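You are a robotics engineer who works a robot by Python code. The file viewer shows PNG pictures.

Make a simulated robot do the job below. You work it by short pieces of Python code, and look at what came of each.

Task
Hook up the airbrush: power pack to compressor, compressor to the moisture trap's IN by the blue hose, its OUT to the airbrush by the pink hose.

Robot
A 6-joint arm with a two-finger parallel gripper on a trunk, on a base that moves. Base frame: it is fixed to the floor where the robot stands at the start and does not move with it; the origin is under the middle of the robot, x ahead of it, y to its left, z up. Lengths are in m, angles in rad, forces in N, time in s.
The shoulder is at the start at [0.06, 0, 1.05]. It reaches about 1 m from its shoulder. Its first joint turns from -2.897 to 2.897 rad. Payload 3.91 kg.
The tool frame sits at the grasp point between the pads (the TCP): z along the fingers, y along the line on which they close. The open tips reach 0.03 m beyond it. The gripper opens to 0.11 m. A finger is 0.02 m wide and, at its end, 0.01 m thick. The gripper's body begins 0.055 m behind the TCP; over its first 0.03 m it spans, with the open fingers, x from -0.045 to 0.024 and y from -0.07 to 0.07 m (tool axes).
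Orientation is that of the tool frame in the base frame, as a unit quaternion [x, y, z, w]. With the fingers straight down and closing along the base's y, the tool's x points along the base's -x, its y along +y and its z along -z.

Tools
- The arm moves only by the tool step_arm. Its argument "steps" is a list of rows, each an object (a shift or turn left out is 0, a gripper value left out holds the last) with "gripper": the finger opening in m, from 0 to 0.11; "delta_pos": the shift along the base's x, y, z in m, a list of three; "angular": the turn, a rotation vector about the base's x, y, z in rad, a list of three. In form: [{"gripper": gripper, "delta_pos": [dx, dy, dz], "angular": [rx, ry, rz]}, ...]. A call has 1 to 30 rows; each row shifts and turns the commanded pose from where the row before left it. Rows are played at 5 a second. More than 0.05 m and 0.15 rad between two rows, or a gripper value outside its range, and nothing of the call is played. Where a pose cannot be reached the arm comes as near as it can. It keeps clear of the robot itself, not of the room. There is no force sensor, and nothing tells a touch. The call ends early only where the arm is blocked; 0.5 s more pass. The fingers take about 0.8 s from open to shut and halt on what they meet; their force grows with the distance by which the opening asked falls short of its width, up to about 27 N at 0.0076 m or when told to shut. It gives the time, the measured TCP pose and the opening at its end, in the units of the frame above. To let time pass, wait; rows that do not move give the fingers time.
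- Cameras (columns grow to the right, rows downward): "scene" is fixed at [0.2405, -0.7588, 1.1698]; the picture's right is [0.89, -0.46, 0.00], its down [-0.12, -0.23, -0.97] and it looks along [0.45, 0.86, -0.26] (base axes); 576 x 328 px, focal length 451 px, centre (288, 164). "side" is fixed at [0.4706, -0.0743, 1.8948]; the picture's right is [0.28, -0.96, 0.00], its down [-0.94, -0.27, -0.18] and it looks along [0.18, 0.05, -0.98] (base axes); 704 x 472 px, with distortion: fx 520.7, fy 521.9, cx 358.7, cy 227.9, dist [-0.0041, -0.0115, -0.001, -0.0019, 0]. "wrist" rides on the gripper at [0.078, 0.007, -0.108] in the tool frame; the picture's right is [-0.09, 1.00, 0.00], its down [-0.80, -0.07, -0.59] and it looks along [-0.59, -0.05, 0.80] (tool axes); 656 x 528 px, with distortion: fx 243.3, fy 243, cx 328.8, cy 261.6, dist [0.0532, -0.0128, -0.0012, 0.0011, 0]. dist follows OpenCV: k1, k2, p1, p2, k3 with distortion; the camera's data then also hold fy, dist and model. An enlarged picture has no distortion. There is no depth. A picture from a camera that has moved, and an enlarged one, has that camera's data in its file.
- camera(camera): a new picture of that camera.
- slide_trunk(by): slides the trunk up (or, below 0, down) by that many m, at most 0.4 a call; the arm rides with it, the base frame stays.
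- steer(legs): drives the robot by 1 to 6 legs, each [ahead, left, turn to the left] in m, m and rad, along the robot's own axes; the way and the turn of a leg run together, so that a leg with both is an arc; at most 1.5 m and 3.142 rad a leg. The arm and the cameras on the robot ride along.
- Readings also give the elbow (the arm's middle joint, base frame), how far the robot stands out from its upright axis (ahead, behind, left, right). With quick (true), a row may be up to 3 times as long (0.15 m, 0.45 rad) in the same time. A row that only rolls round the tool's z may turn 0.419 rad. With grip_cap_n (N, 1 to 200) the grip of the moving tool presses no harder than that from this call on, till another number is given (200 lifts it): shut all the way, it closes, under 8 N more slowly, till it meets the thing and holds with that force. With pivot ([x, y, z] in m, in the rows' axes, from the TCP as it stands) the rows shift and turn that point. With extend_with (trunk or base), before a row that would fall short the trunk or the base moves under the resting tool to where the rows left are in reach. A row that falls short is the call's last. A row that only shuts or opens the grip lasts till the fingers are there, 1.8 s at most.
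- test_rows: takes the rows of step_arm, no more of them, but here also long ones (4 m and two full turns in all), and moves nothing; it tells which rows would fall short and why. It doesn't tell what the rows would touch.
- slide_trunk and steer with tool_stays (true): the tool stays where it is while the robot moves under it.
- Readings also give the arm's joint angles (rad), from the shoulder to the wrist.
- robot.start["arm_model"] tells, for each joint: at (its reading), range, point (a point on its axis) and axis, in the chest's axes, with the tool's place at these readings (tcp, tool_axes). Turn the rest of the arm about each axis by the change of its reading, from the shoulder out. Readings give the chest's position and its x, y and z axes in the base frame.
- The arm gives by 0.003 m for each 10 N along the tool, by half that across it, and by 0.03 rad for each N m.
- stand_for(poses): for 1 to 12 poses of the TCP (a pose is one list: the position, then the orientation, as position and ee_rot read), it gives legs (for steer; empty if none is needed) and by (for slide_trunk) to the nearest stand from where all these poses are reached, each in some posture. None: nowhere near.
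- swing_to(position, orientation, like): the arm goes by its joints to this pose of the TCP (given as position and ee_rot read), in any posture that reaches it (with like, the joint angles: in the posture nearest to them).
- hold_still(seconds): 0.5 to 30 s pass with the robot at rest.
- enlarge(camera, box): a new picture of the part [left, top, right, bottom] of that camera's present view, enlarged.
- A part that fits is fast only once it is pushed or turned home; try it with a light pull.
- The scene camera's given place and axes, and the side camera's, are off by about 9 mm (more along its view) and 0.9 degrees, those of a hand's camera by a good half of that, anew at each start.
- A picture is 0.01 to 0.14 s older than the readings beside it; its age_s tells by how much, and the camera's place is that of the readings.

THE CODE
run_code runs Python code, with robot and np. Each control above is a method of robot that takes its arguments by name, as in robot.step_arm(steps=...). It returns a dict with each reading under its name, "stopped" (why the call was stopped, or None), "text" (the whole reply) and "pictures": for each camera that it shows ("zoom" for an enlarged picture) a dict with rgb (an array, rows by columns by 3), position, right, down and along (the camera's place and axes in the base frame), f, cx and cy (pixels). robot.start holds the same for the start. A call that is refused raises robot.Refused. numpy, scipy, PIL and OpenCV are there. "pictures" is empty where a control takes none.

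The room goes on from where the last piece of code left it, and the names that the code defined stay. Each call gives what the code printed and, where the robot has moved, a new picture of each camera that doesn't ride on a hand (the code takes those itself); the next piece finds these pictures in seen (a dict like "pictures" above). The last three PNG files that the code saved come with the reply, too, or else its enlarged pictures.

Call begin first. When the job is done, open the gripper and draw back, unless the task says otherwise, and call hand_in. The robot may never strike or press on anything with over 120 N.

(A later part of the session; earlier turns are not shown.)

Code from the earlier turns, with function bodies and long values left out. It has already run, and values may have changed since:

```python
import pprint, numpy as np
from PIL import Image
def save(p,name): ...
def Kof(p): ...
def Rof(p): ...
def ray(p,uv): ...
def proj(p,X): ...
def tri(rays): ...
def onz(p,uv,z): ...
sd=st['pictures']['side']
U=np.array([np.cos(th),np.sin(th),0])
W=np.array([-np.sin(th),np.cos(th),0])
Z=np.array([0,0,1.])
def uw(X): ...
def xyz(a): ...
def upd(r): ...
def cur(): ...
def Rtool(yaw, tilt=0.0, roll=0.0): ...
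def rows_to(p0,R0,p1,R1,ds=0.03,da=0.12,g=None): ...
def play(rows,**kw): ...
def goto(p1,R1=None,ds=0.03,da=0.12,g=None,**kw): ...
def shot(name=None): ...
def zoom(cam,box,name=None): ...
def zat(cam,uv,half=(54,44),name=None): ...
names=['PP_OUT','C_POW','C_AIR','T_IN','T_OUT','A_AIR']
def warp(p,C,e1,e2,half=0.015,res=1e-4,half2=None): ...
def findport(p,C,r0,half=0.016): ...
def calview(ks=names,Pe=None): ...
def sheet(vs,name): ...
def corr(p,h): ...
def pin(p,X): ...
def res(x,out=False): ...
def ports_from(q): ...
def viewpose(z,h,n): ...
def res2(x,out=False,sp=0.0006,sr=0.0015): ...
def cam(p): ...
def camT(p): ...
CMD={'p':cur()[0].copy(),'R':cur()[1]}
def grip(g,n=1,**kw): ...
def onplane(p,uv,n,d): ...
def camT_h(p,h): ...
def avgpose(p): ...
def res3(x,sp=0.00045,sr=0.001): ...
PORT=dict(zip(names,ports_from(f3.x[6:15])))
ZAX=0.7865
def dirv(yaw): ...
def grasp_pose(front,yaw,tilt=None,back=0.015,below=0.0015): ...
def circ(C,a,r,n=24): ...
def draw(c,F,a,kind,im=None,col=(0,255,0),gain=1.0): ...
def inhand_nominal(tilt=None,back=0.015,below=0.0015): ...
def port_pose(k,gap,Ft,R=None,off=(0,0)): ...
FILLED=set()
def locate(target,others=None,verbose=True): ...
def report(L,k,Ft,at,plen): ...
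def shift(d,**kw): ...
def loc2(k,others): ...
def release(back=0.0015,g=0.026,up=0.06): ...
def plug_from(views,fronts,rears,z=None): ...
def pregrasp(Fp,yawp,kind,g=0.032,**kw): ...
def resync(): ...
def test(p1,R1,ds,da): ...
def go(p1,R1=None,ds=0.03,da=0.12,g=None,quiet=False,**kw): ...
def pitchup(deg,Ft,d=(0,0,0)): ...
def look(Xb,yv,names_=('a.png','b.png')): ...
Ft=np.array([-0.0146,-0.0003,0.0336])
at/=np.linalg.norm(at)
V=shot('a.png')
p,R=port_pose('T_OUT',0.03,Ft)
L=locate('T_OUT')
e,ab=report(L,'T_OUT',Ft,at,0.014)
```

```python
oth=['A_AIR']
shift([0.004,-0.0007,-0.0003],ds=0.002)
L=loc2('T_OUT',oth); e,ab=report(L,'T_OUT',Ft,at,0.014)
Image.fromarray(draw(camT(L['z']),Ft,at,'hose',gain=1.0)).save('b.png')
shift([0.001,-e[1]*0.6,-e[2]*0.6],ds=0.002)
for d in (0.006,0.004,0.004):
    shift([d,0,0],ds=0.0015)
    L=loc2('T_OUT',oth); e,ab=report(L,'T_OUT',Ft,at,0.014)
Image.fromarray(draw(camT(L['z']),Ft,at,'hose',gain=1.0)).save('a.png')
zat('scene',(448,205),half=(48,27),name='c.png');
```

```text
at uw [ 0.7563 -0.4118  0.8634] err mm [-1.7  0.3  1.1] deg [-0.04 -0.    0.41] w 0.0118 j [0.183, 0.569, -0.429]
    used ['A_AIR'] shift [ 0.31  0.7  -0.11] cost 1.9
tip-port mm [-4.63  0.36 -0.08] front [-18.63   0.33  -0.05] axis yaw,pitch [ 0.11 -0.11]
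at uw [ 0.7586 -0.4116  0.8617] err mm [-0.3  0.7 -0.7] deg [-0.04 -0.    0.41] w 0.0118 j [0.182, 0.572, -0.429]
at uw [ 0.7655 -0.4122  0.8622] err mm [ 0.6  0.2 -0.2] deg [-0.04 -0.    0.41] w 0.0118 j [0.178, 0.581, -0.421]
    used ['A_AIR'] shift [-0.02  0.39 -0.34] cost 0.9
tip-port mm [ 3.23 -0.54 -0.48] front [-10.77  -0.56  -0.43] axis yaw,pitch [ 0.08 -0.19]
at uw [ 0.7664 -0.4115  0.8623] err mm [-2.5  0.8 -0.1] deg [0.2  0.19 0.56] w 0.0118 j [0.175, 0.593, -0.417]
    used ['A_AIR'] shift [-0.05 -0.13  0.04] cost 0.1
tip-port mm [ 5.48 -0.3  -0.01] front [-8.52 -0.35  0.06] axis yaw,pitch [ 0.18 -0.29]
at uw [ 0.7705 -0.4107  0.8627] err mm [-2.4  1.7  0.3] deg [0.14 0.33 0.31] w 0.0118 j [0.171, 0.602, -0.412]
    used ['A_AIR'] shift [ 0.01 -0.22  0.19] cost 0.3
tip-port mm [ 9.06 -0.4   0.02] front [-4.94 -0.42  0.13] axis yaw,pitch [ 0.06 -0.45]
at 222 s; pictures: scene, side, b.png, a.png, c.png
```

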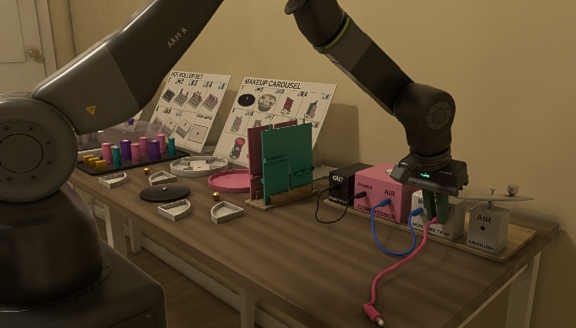

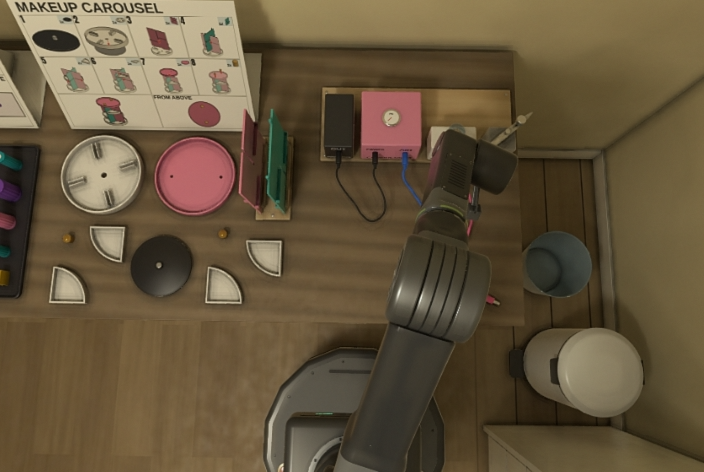

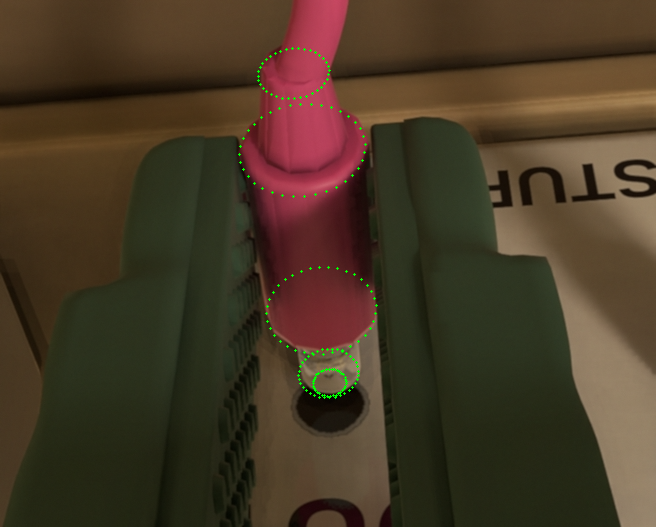

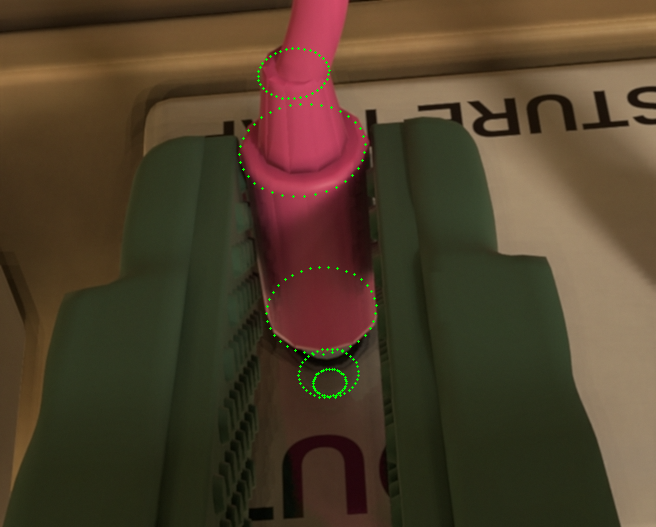

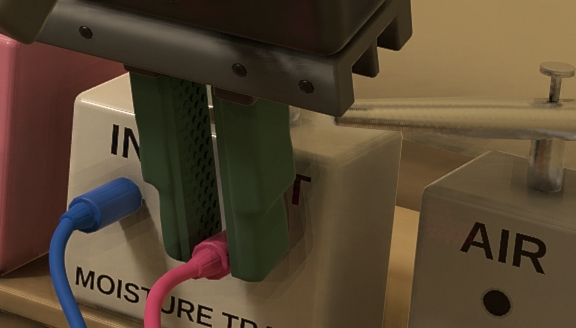

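```python
pitchup(0.4,Ft,(0.004,0,0))
L=loc2('T_OUT',oth); e,ab=report(L,'T_OUT',Ft,at,0.014)
for d in (0.003,0.003,0.0015,-0.008,-0.003,0.007):
    shift([d,0,0],ds=0.0015)
    L=loc2('T_OUT',oth); e,ab=report(L,'T_OUT',Ft,at,0.014)
Image.fromarray(draw(camT(L['z']),Ft,at,'hose',gain=1.0)).save('a.png')
zat('scene',(448,205),half=(48,27),name='c.png');
```

```text
at uw [ 0.773  -0.4118  0.8622] err mm [-3.8  0.5  0. ] deg [0.12 0.6  0.32] w 0.0118 j [0.175, 0.606, -0.412]
    used ['A_AIR'] shift [-0.51 -0.34 -0.4 ] cost 1.7
tip-port mm [11.   -0.51 -0.24] front [-3.   -0.53 -0.17] axis yaw,pitch [ 0.07 -0.3 ]
at uw [ 0.7759 -0.4111  0.8622] err mm [-3.9  1.2  0. ] deg [0.25 0.72 0.33] w 0.0118 j [0.169, 0.614, -0.403]
    used ['A_AIR'] shift [-0.06  0.04 -0.1 ] cost 0.0
tip-port mm [14.65 -0.32 -0.13] front [ 0.65 -0.32 -0.03] axis yaw,pitch [ 0.02 -0.42]
at uw [ 0.7761 -0.4116  0.8629] err mm [-6.7  0.7  0.7] deg [0.26 0.83 0.33] w 0.0118 j [0.168, 0.621, -0.4]
    used ['A_AIR'] shift [ 0.06  0.15 -0.05] cost 0.1
tip-port mm [14.68  0.04  0.24] front [0.68 0.02 0.4 ] axis yaw,pitch [ 0.05 -0.62]
at uw [ 0.7762 -0.4116  0.863 ] err mm [-8.1  0.7  0.8] deg [0.19 0.95 0.2 ] w 0.0118 j [0.166, 0.628, -0.398]
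    used ['A_AIR'] shift [-0.01  0.68 -0.55] cost 2.4
tip-port mm [15.08 -0.22 -0.04] front [ 1.09 -0.23  0.16] axis yaw,pitch [ 0.03 -0.82]
at uw [ 0.7758 -0.4115  0.8626] err mm [-0.5  0.8  0.4] deg [0.17 0.25 0.44] w 0.0118 j [0.175, 0.604, -0.41]
    used ['A_AIR'] shift [-0.29 -0.13 -0.27] cost 0.5
tip-port mm [14.81  0.01  0.35] front [ 0.81 -0.01  0.36] axis yaw,pitch [ 0.08 -0.02]
at uw [ 0.7752 -0.4118  0.8614] err mm [ 1.9  0.5 -0.8] deg [ 0.09 -0.32  0.44] w 0.0118 j [0.185, 0.588, -0.424]
    used ['A_AIR'] shift [0.14 0.07 0.13] cost 0.1
tip-port mm [15.03 -0.28 -0.02] front [ 1.03 -0.35 -0.16] axis yaw,pitch [0.31 0.56]
at uw [ 0.7755 -0.4118  0.8617] err mm [-4.8  0.5 -0.5] deg [0.29 0.35 0.47] w 0.0118 j [0.176, 0.607, -0.412]
    used ['A_AIR'] shift [-0.03  0.04 -0.07] cost 0.0
tip-port mm [15.04 -0.24  0.15] front [ 1.04 -0.27  0.17] axis yaw,pitch [ 0.12 -0.08]
at 229 s; pictures: scene, side, a.png, c.png
```

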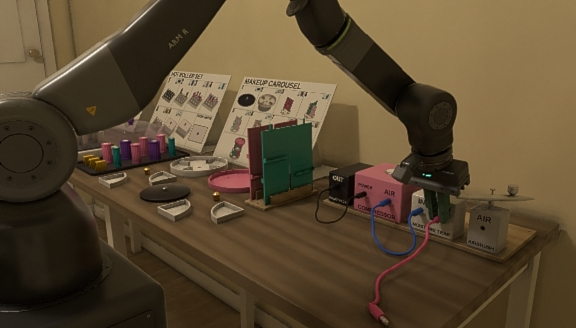

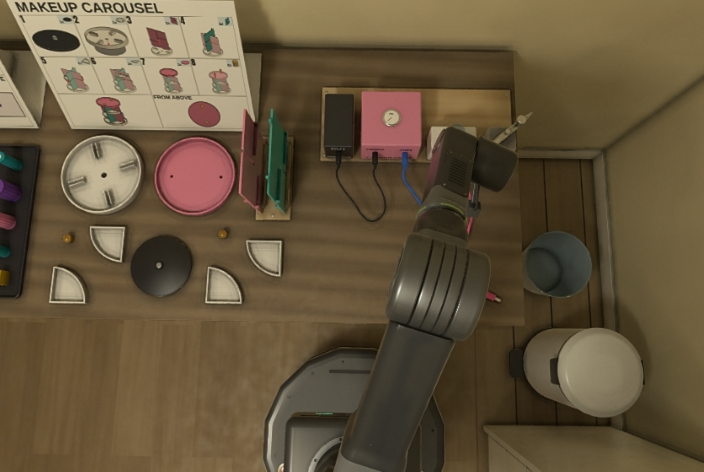

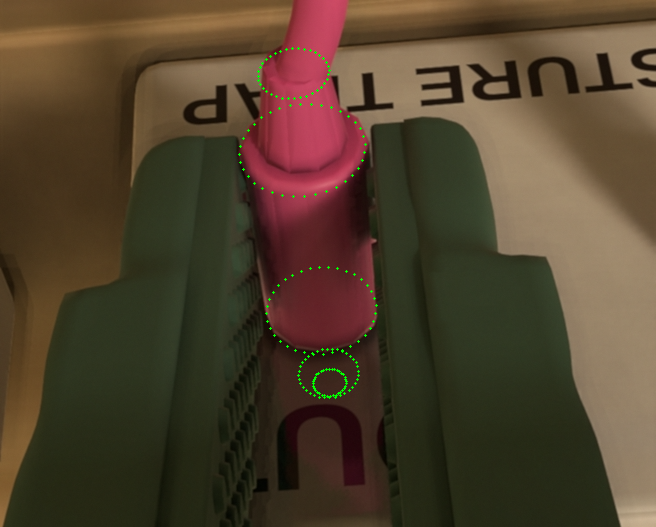

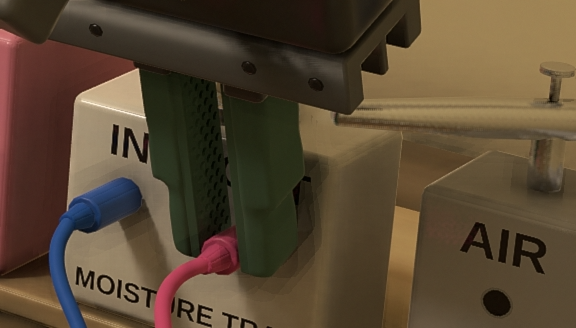

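```python
release(back=0.0045,g=0.023)
FILLED.add('T_OUT')
go(xyz([0.66,-0.42,0.93]),Rtool(0,8),g=0.04)
zat('scene',(448,205),half=(60,34),name='c.png')
sdn=seen['side']
a=uw(onz(sdn,(501,301),0.80)); b=uw(onz(sdn,(488,295),0.80)); print(a,b)
Xb=xyz([b[0]+0.005,b[1],ZAX])
yv=-25
go(Xb*[1,1,0]+dirv(yv)*0.035+Z*0.885,Rtool(yv,3),da=0.1)
V=shot(); D1=zat('wrist',proj(cam(V),Xb)[0],name='a.png')
go(Xb*[1,1,0]-dirv(yv)*0.015+Z*0.865,Rtool(yv,6),da=0.05,ds=0.02)
V=shot(); D2=zat('wrist',proj(cam(V),Xb)[0],name='b.png')
```

```text
at uw [ 0.7754 -0.4119  0.8615] err mm [-0.4  0.4 -0.7] deg [0.11 0.01 0.56] w 0.0118 j [0.18, 0.597, -0.417]
width 0.0229
at uw [ 0.7667 -0.4116  0.8855] err mm [-0.3  0.8 -0.1] deg [ 0.25 -0.    0.47] w 0.0229 j [0.176, 0.62, -0.415]
at uw [ 0.7509 -0.4121  0.9197] err mm [-1.1  0.2 -0.9] deg [ 0.25 -0.    0.47] w 0.0229 j [0.173, 0.656, -0.417]
at uw [ 0.6582 -0.4198  0.9294] err mm [-1.8  0.2 -0.6] deg [0.33 0.31 0.3 ] w 0.0399 j [0.066, 0.813, -0.37]
[ 0.4883 -0.4932  0.8   ] [ 0.5004 -0.4664  0.8   ]
at uw [ 0.5368 -0.4807  0.8839] err mm [-0.3  0.4 -1.1] deg [0.42 0.1  0.08] w 0.0399 j [0.016, 0.682, -0.093]
at uw [ 0.4907 -0.4588  0.8643] err mm [-1.1  1.3 -0.7] deg [0.19 0.07 0.07] w 0.0399 j [0.024, 0.468, -0.112]
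at 237 s; pictures: scene, side, c.png, a.png, b.png
```

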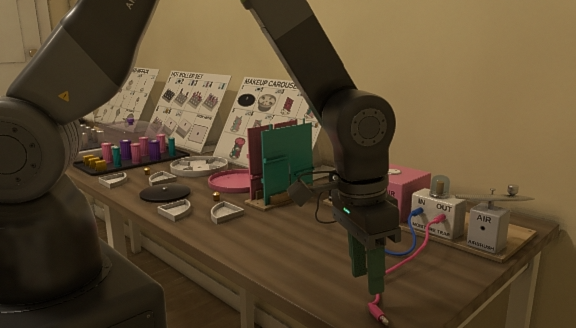

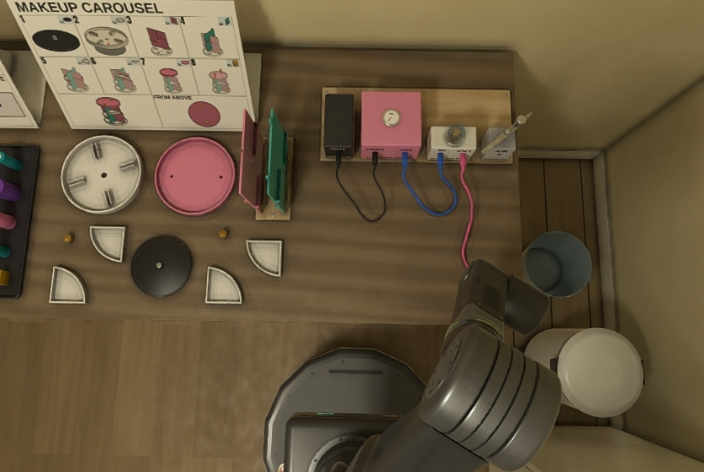

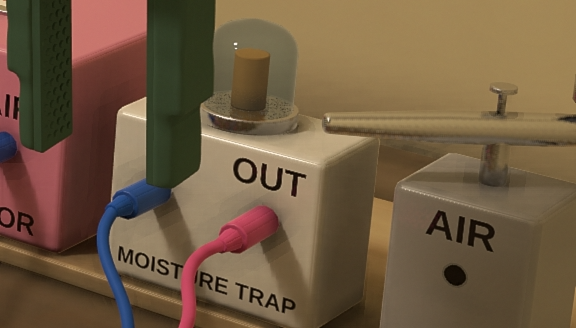

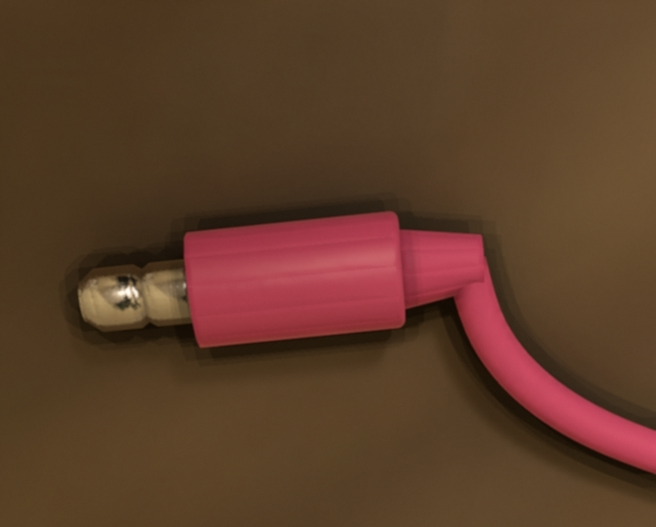

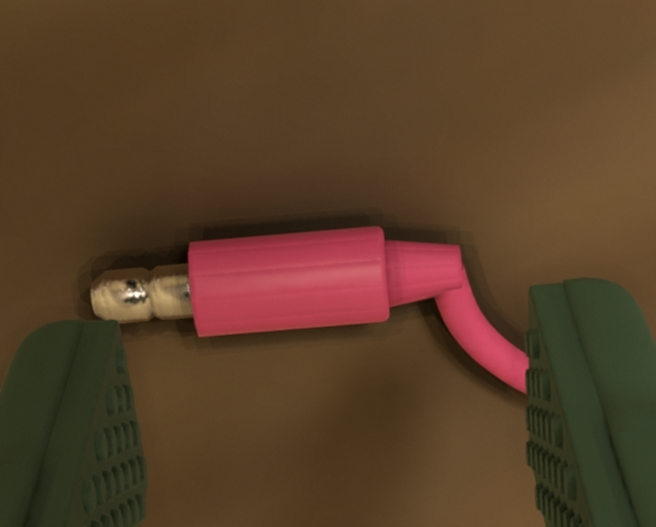

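```python
Fp,yawp=plug_from([D1,D2],[(192,290),(194,289)],[(400,269),(385,274)],z=0.7872)
go(xyz([0.51,-0.46,0.885]),Rtool(-70,8),da=0.08)
gp,gR,B=pregrasp(Fp,yawp,'hose',g=0.03)
```

```text
front tri [ 0.4991 -0.4834  0.7876] [0.0003, 0.0003]
rear tri [ 0.51   -0.4599  0.7878] [0.0003, 0.0003]
[ 0.4993 -0.4833  0.7872] len 0.0259 yaw -115.0
[ 0.4991 -0.4838  0.7872] len 0.026 yaw -115.2
at uw [ 0.5111 -0.4591  0.8846] err mm [ 1.1  0.9 -0.4] deg [ 0.24 -0.08 -0.06] w 0.0399 j [-0.192, 0.508, 0.932]
every row is in reach
at uw [ 0.5093 -0.4616  0.8631] err mm [-0.6 -1.  -0.8] deg [-0.04 -0.01 -0.28] w 0.0299 j [-0.653, 0.602, 2.21]
at uw [ 0.5104 -0.4599  0.8215] err mm [ 0.5  0.8 -0.4] deg [-0.23 -0.05  0.07] w 0.0299 j [-0.77, 0.517, 2.335]
T err [ 0.598   0.7214 -0.7835] [-0.1046 -0.0544 -0.039 ]
[0.377, 0.918, 0.0, 1.854, -0.77, 0.517, 2.335]
at 242 s; pictures: scene, side, a.png
```

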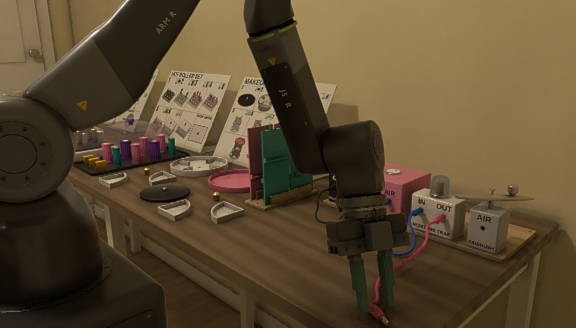

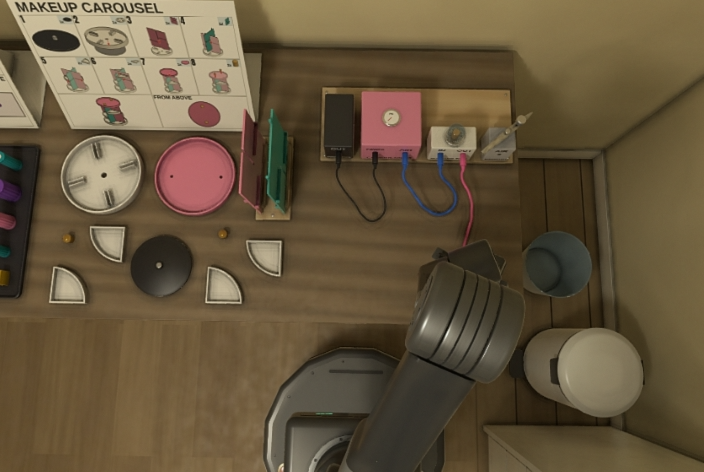

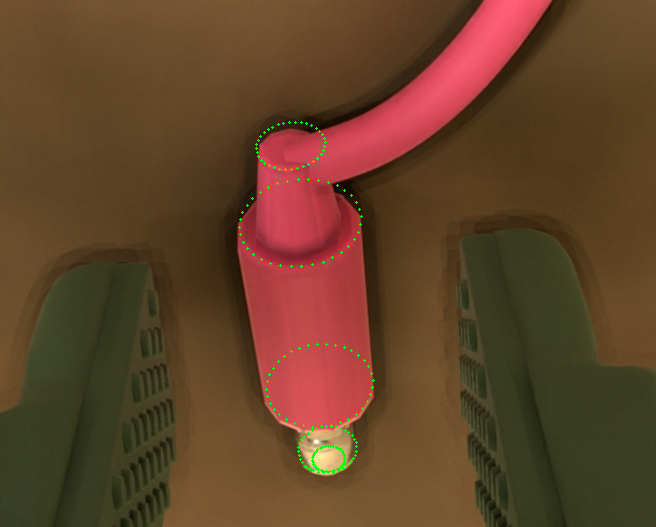

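```python
go(gp+xyz([-0.0003,-0.0004,0.0007]),gR,ds=0.005)
B0=zat('wrist',(333,235)); c=cam(B0); print(c['Rt'].inv().apply(Fp-c['T']),c['Rt'].inv().apply(dirv(yawp)))
grip(0.0)
B1=zat('wrist',(333,235)); c=cam(B1); print(c['Rt'].inv().apply(Fp-c['T']),c['Rt'].inv().apply(dirv(yawp)))
Image.fromarray(draw(camT(B1),Ft,at,'hose',gain=1.0)).save('a.png')
go(CMD['p']+Z*0.06+U*0.015,ds=0.012)
B2=zat('wrist',(333,235))
Image.fromarray(draw(camT(B2),Ft,at,'hose',gain=1.0)).save('b.png')
```

```text
at uw [ 0.5084 -0.4595  0.8146] err mm [-1.2  1.6  0. ] deg [-0.22 -0.07 -0.01] w 0.0299 j [-0.798, 0.501, 2.361]
[-0.0153  0.0012  0.0341] [-0.9398  0.0005  0.3416]
width 0.012
[-0.0141  0.0004  0.034 ] [-0.9394  0.0008  0.3429]
at uw [ 0.5255 -0.4584  0.8739] err mm [ 0.9  2.7 -0.7] deg [-0.12 -0.03 -0.02] w 0.012 j [-0.599, 0.651, 2.159]
at 245 s; pictures: scene, side, a.png, b.png
```

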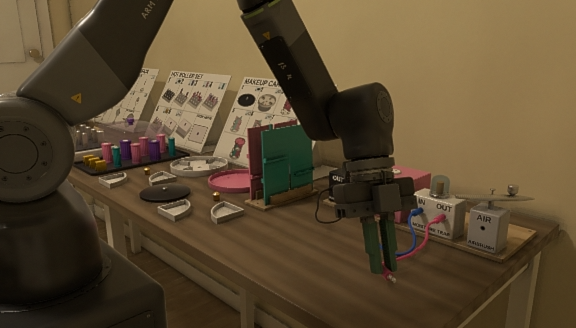

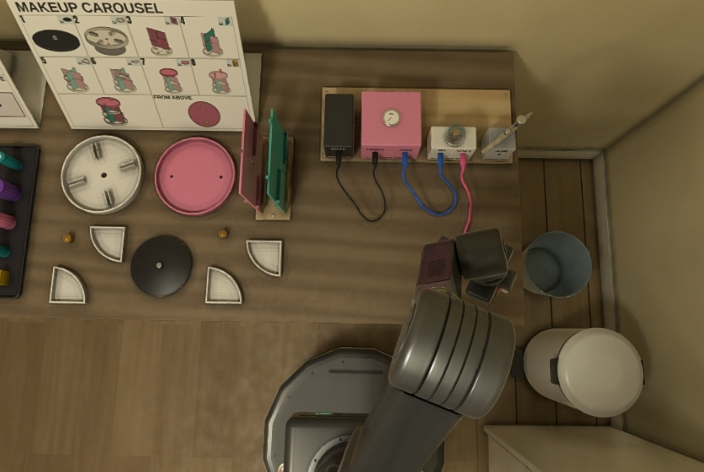

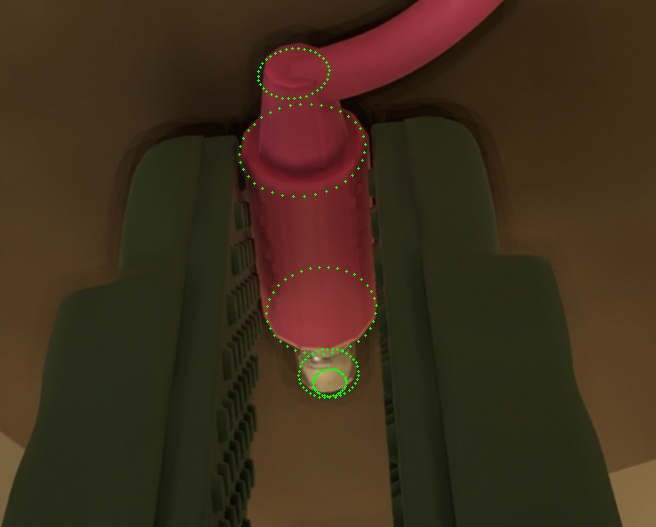

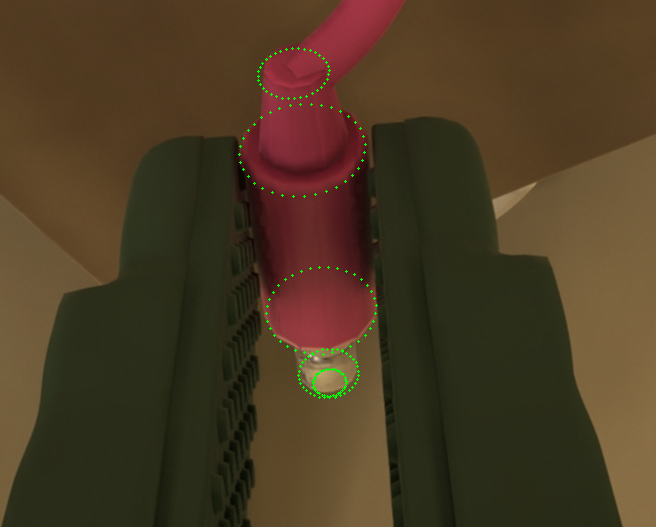

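```python
Ft=np.array([-0.0144,-0.0004,0.0339]); at=np.array([-0.939,-0.008,0.344]); at/=np.linalg.norm(at)
go(xyz([0.60,-0.53,0.885]),Rtool(-85,20),ds=0.012,da=0.07)
go(xyz([0.665,-0.53,0.885]),Rtool(-45,20),ds=0.012,da=0.07)
p,R=port_pose('A_AIR',0.06,Ft)
go(p+Z*0.008,R,ds=0.01,da=0.07)
p,R=port_pose('A_AIR',0.03,Ft)
go(p,R,ds=0.01)
L=locate('A_AIR'); e,ab=report(L,'A_AIR',Ft,at,0.014)
shift([-0.009-e[0],-e[1],-e[2]],ds=0.006)
L=locate('A_AIR'); e,ab=report(L,'A_AIR',Ft,at,0.014)
Image.fromarray(draw(camT(L['z']),Ft,at,'hose',gain=1.0)).save('a.png')
save(L['full'],'b.png')
zat('scene',(465,225),half=(84,48),name='c.png');
```

```text
at uw [ 0.6003 -0.529   0.8835] err mm [ 0.3  1.  -1.5] deg [-0.12 -0.06  0.29] w 0.012 j [-0.574, 0.578, 1.51]
at uw [ 0.6651 -0.5286  0.8849] err mm [ 0.1  1.4 -0.1] deg [-0.04 -0.13  0.07] w 0.012 j [-0.255, 0.476, 0.552]
at uw [ 0.715  -0.4881  0.8697] err mm [-1.   1.  -0.6] deg [ 0.28  0.09 -0.02] w 0.012 j [0.26, 0.621, -0.627]
at uw [ 0.7469 -0.489   0.8626] err mm [ 0.9 -0.1  0.3] deg [ 0.19  0.1  -0.15] w 0.012 j [0.236, 0.654, -0.581]
    A_AIR [ 0.   -0.4  -0.33] 1.21 3.97 0.64 True
    shift [0.14 0.35 0.2 ] cost 0.6
tip-port mm [-15.49   0.16   0.2 ] front [-29.49   0.3    0.24] axis yaw,pitch [-0.58 -0.14]
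at uw [ 0.7517 -0.4883  0.861 ] err mm [-0.8  0.8 -1.1] deg [ 0.19  0.1  -0.15] w 0.012 j [0.232, 0.663, -0.574]
    A_AIR [-0.    0.41 -0.79] 1.18 4.0 0.65 True
    shift [ 0.32 -0.38  0.5 ] cost 1.5
tip-port mm [-9.63 -0.04 -0.1 ] front [-23.63   0.11  -0.08] axis yaw,pitch [-0.59 -0.08]
at 255 s; pictures: scene, side, a.png, b.png, c.png
```

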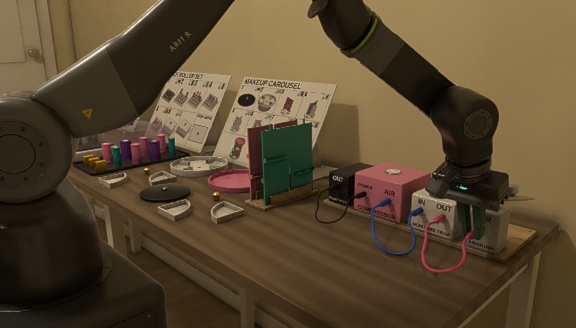

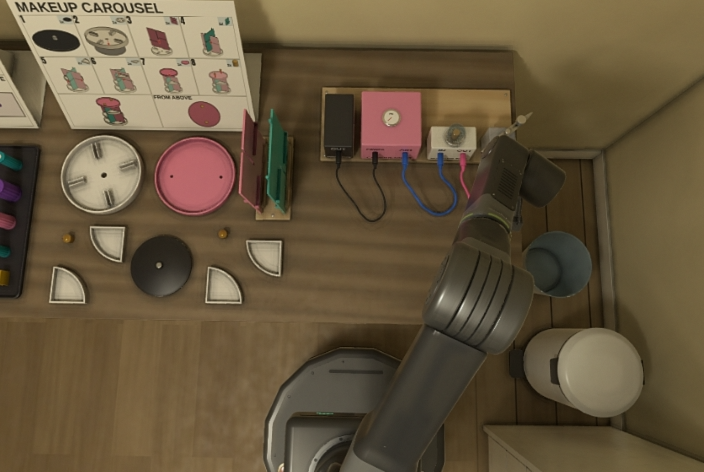

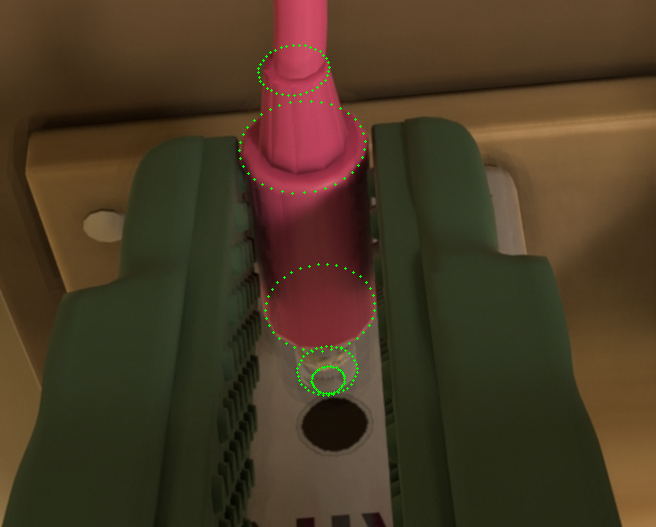

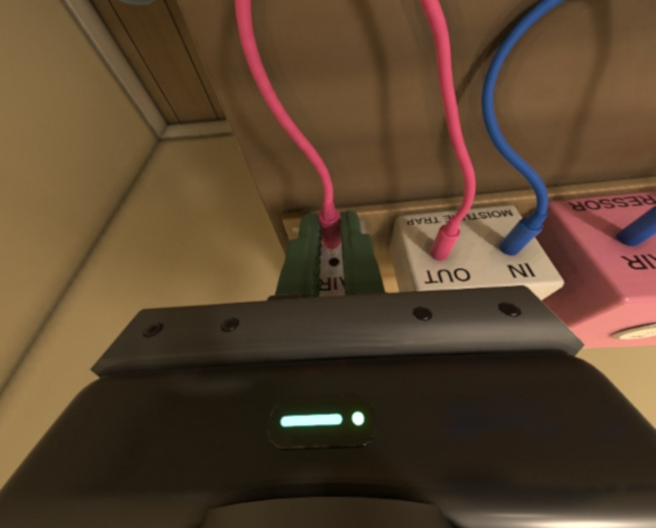

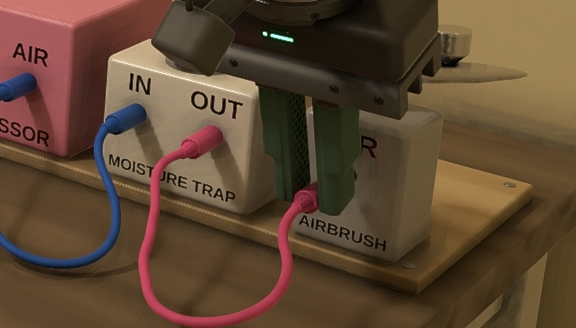

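```python
shift([0.003,0,0],ds=0.002)
L=locate('A_AIR'); e,ab=report(L,'A_AIR',Ft,at,0.014)
shift([0.004,-e[1]*0.8,-e[2]*0.8],ds=0.002)
z=zat('wrist',(333,235)); Image.fromarray(draw(camT(z),Ft,at,'hose',gain=1.0)).save('b.png')
def loc0():
    z=zat('wrist',(333,235)); c=cam(z); return dict(T=c['T'],R=c['Rt'],z=z)
for d in (0.006,0.004,0.004):
    shift([d,0,0],ds=0.0015)
    L=loc0(); e,ab=report(L,'A_AIR',Ft,at,0.014)
Image.fromarray(draw(camT(L['z']),Ft,at,'hose',gain=1.0)).save('a.png')
zat('scene',(485,210),half=(48,27),name='c.png');
```

```text
at uw [ 0.7545 -0.4894  0.8624] err mm [-1.  -0.4  0.3] deg [ 0.19  0.1  -0.15] w 0.012 j [0.229, 0.667, -0.569]
    A_AIR [ 0.   -0.43 -0.13] 1.2 3.99 1.36 True
    shift [0.06 0.39 0.07] cost 0.5
tip-port mm [-7.07  0.1  -0.41] front [-21.07   0.23  -0.38] axis yaw,pitch [-0.51 -0.15]
at uw [ 0.7576 -0.4881  0.863 ] err mm [-1.9  1.   0.6] deg [ 0.19  0.1  -0.15] w 0.012 j [0.225, 0.674, -0.562]
at uw [ 0.7643 -0.4882  0.8635] err mm [-1.2  0.9  1.1] deg [ 0.19  0.1  -0.15] w 0.0119 j [0.222, 0.686, -0.553]
tip-port mm [ 2.54 -0.42  1.06] front [-11.46  -0.28   1.1 ] axis yaw,pitch [-0.57 -0.16]
at uw [ 0.7666 -0.4892  0.8645] err mm [-2.9 -0.2  2.1] deg [ 0.22  0.21 -0.26] w 0.0119 j [0.213, 0.693, -0.541]
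tip-port mm [ 4.8  -0.37  1.03] front [-9.19 -0.22  1.08] axis yaw,pitch [-0.63 -0.23]
at uw [ 0.7704 -0.4895  0.8636] err mm [-3.1 -0.4  1.2] deg [ 0.22  0.21 -0.26] w 0.0119 j [0.211, 0.7, -0.538]
tip-port mm [ 8.62 -0.56  0.94] front [-5.38 -0.4   1.02] axis yaw,pitch [-0.63 -0.35]
at 260 s; pictures: scene, side, b.png, a.png, c.png
```

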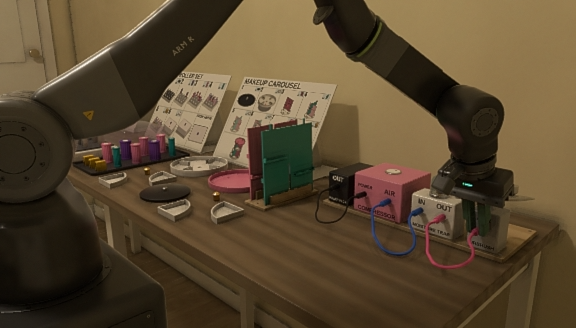

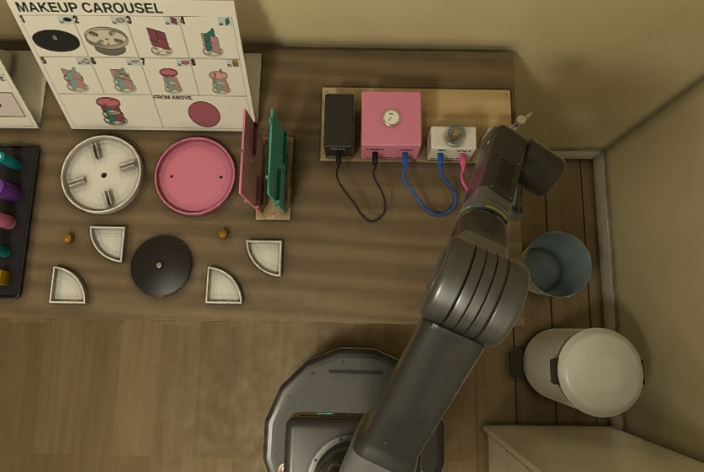

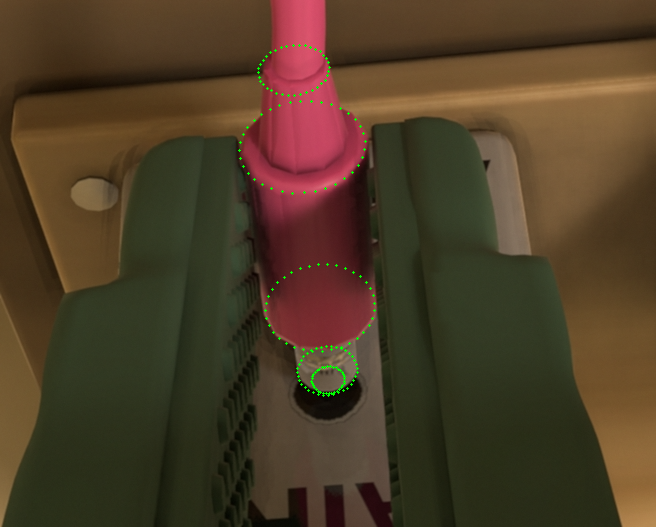

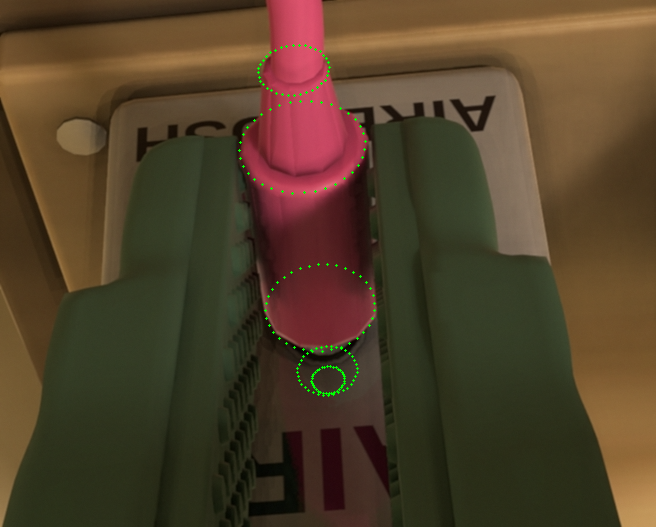

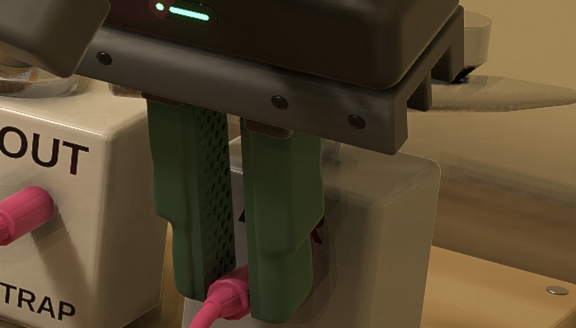

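```python
pitchup(0.4,Ft,(0.004,0,0))
L=loc0(); e,ab=report(L,'A_AIR',Ft,at,0.014)
ims=[]
for d in (0.003,0.003,0.0015,-0.008,-0.003,0.007):
    shift([d,0,0],ds=0.0015)
    L=loc0(); e,ab=report(L,'A_AIR',Ft,at,0.014); ims.append(np.asarray(L['z']['rgb'])[:,230:430])
Image.fromarray(np.hstack(ims).astype(np.uint8)).save('a.png')
```

```text
at uw [ 0.7733 -0.4894  0.8638] err mm [-4.  -0.4  1.6] deg [ 0.46  0.81 -0.1 ] w 0.0119 j [0.208, 0.712, -0.532]
tip-port mm [11.39 -0.35  1.17] front [-2.61 -0.23  1.31] axis yaw,pitch [-0.47 -0.57]
at uw [ 0.7763 -0.4902  0.8628] err mm [-4.  -1.3  0.6] deg [0.11 0.38 0.2 ] w 0.0119 j [0.211, 0.71, -0.541]
tip-port mm [15.52 -0.86  0.1 ] front [ 1.52 -0.81  0.15] axis yaw,pitch [-0.2  -0.19]
at uw [ 0.7766 -0.4902  0.8629] err mm [-6.7 -1.3  0.7] deg [0.41 0.93 0.24] w 0.0119 j [0.204, 0.721, -0.531]
tip-port mm [14.84 -1.08  0.65] front [ 0.84 -0.99  0.82] axis yaw,pitch [-0.35 -0.68]
at uw [ 0.7767 -0.4903  0.8629] err mm [-8.1 -1.3  0.7] deg [0.44 1.17 0.23] w 0.0119 j [0.202, 0.728, -0.527]
tip-port mm [15.18 -0.98 -0.11] front [ 1.18 -0.88  0.1 ] axis yaw,pitch [-0.43 -0.86]
at uw [ 0.7763 -0.4902  0.8624] err mm [-0.5 -1.2  0.2] deg [0.3  0.24 0.35] w 0.012 j [0.216, 0.703, -0.546]
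tip-port mm [14.76 -0.99  0.93] front [ 0.76 -0.92  0.92] axis yaw,pitch [-0.29  0.04]
at uw [ 0.7765 -0.4897  0.8613] err mm [ 2.7 -0.7 -0.9] deg [ 0.21 -0.57  0.24] w 0.012 j [0.225, 0.686, -0.555]
tip-port mm [15.09 -0.59  0.18] front [ 1.09 -0.5  -0.01] axis yaw,pitch [-0.37  0.76]
at uw [ 0.7769 -0.4898  0.8618] err mm [-3.9 -0.8 -0.4] deg [0.48 0.57 0.25] w 0.012 j [0.213, 0.71, -0.541]
tip-port mm [15.08 -0.35  0.54] front [ 1.08 -0.28  0.58] axis yaw,pitch [-0.28 -0.16]
at 267 s; pictures: scene, side, a.png
```

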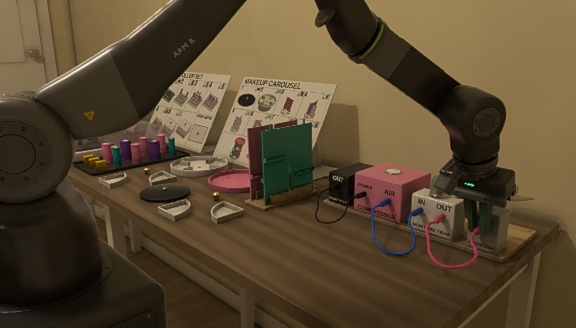

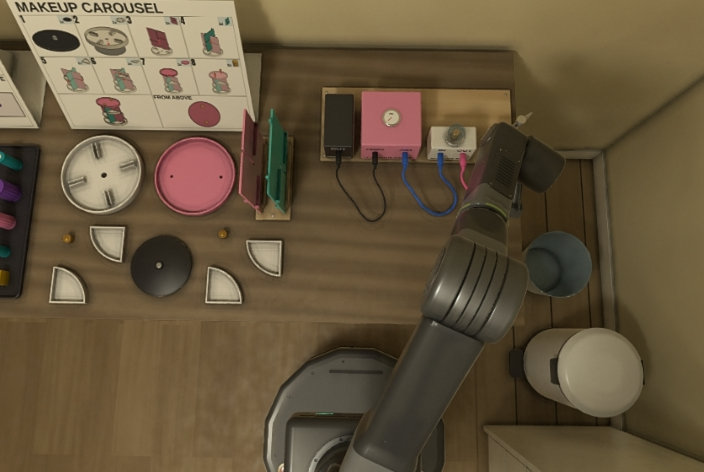

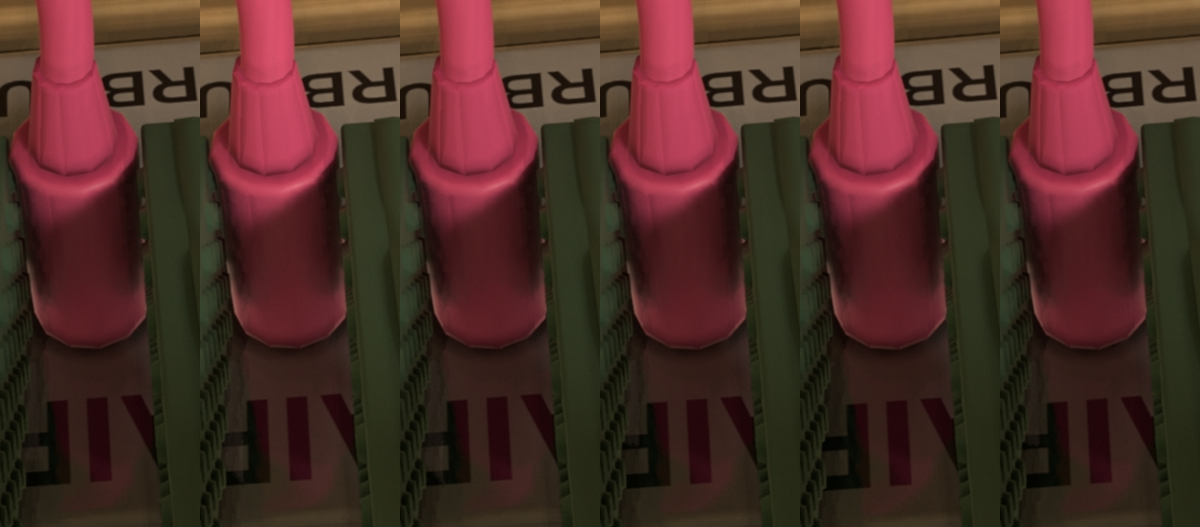

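```python
release(back=0.0038,g=0.024)
FILLED.add('A_AIR')
go(xyz([0.72,-0.46,0.98]),Rtool(0,5),g=0.11)
go(xyz([0.793,-0.45,0.975]),Rtool(-90,0),da=0.1)
tiles=[]
def joint_views(ks):
    c=cam(shot())
    for k in ks:
        uv=proj(c,PORT[k]-U*0.012)[0]; print(k,uv)
        z=zat('wrist',uv); im=warp(cam(z),PORT[k]-U*0.012,-W,-U,half=0.016,res=1e-4,half2=0.028)
        tiles.append((k,im))
joint_views(['A_AIR','T_OUT','T_IN'])
go(xyz([0.793,-0.26,0.975]))
joint_views(['C_AIR','C_POW','PP_OUT'])
d=dict(tiles); Image.fromarray(np.clip(np.hstack([d[k] for k in names]).astype(float)*1.3,0,255).astype(np.uint8)).resize((1444,421)).save('a.png')
```

```text
at uw [ 0.7768 -0.4897  0.8616] err mm [-0.2 -0.6 -0.6] deg [0.21 0.13 0.1 ] w 0.012 j [0.216, 0.7, -0.543]
width 0.0241
at uw [ 0.7674 -0.4883  0.8877] err mm [-0.9  0.7  2. ] deg [ 0.23  0.13 -0.01] w 0.0241 j [0.215, 0.721, -0.543]
at uw [ 0.7511 -0.4897  0.9211] err mm [-2.2 -0.7  0.4] deg [ 0.23  0.13 -0.01] w 0.0241 j [0.211, 0.757, -0.546]
at uw [ 0.7183 -0.4608  0.981 ] err mm [-1.7 -0.8  1. ] deg [0.14 0.12 0.25] w 0.1101 j [0.037, 1.112, -0.37]
at uw [ 0.7934 -0.4492  0.9758] err mm [0.4 0.8 0.8] deg [-0.16  0.02  0.29] w 0.1101 j [-0.002, 1.351, 1.278]
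A_AIR [329.2202 210.1108]
T_OUT [321.4559 128.5703]
T_IN [314.632   56.1205]
at uw [ 0.7928 -0.2599  0.9753] err mm [-0.2  0.1  0.3] deg [-0.09 -0.07  0.04] w 0.1101 j [-0.002, 1.234, 1.564]
C_AIR [327.5156 199.9167]
C_POW [320.5    131.4594]
PP_OUT [307.363    1.8048]
Traceback (most recent call last):
  File "code62", line 14, in <module>
    joint_views(['C_AIR','C_POW','PP_OUT'])
    ~~~~~~~~~~~^^^^^^^^^^^^^^^^^^^^^^^^^^^^
  File "code62", line 10, in joint_views
    z=zat('wrist',uv); im=warp(cam(z),PORT[k]-U*0.012,-W,-U,half=0.016,res=1e-4,half2=0.028)
  File "code8", line 3, in zat
    return zoom(cam,[uv[0]-half[0],uv[1]-half[1],uv[0]+half[0],uv[1]+half[1]],name)
  File "code7", line 9, in zoom
    p=robot.enlarge(camera=cam,box=[int(b) for b in box])['pictures']['zoom']
      ~~~~~~~~~~~~~^^^^^^^^^^^^^^^^^^^^^^^^^^^^^^^^^^^^^^
Refused: -42 is not a number from 0 to 528
at 277 s; pictures: scene, side, 843_zoom.png, 847_zoom.png, 848_zoom.png
```

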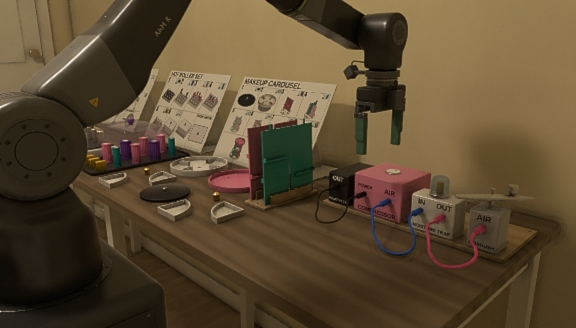

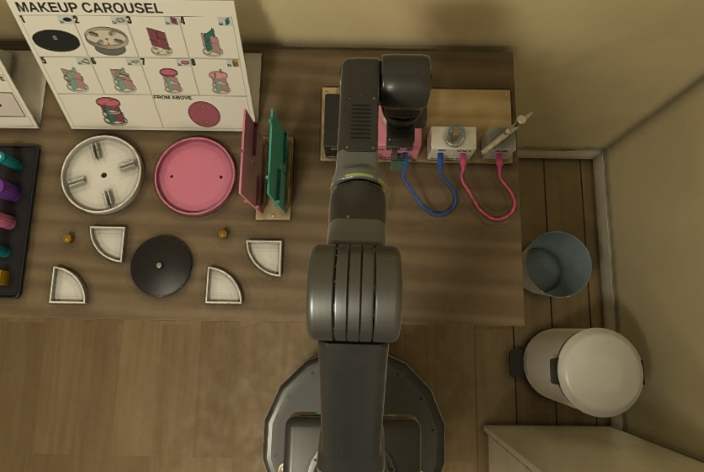

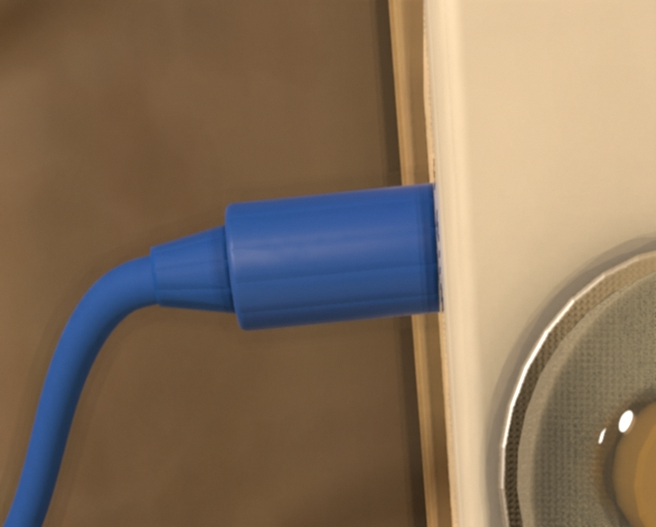

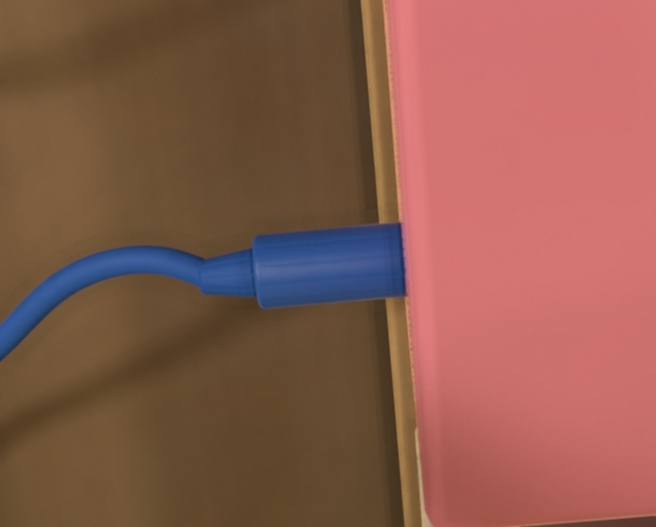

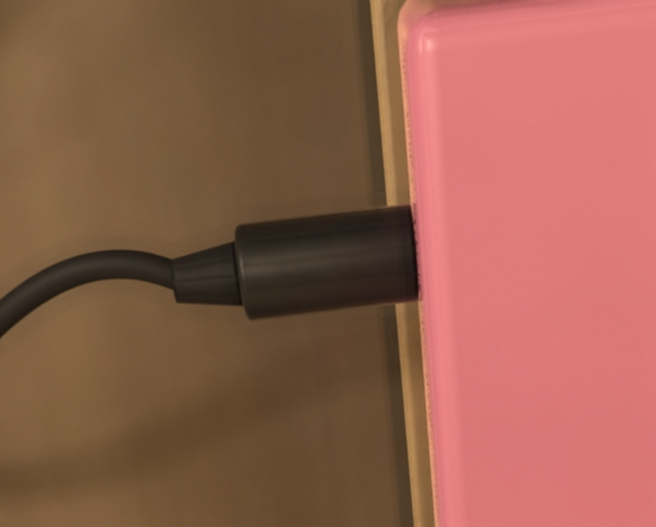

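```python
go(xyz([0.791,-0.21,0.985]))
joint_views(['PP_OUT'])
d=dict(tiles); Image.fromarray(np.clip(np.hstack([d[k] for k in names]).astype(float)*1.3,0,255).astype(np.uint8)).resize((1444,421)).save('a.png')
go(xyz([0.66,-0.24,1.06]),Rtool(-45,0),da=0.1)
go(xyz([0.48,-0.22,1.10]),Rtool(0,0),da=0.1)
r=upd(robot.hold_still(seconds=4)); print(r['text'])
zoom('scene',[305,155,535,285],'b.png')
s1=robot.camera(camera='side')['pictures']['side']
Image.fromarray(np.vstack([np.asarray(sd['rgb'])[:330],np.asarray(s1['rgb'])[:330]]).astype(np.uint8)).save('c.png')
```

```text
at uw [ 0.7893 -0.209   0.9856] err mm [-1.7  1.   0.6] deg [-0.11 -0.23  0.04] w 0.1101 j [-0.003, 1.241, 1.644]
PP_OUT [320.3504  92.179 ]
at uw [ 0.6598 -0.2389  1.062 ] err mm [-0.2  1.1  2. ] deg [ 0.2  -0.12  0.05] w 0.1101 j [0.003, 1.204, 0.813]
at uw [ 0.4782 -0.2208  1.1022] err mm [-1.8 -0.8  2.2] deg [0.47 0.05 0.23] w 0.1101 j [0.009, 1.201, 0.094]
t: 286.2
position: [0.5194, -0.0858, 1.1021]
ee_rot: [-0.135, 0.991, 0.004, -0.002]
width: 0.1101
joint angles: [-0.103, 0.129, 0.0, 1.812, 0.009, 1.203, 0.098]
elbow: [0.198, -0.1412, 1.4835]
trunk travel left (down, up): [-0.465, 0.075]
robot x, y, heading: [0.1416, -0.1625, 0.269]
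stands out: [0.433, 0.28, 0.28, 0.28]
chest position: [0.1378, -0.1596, 1.0512]
chest axes: [[0.9642, 0.265, -0.0002], [-0.265, 0.9642, 0.0], [0.0002, 0.0001, 1.0]]
at 286 s; pictures: scene, side, a.png, b.png, c.png
```

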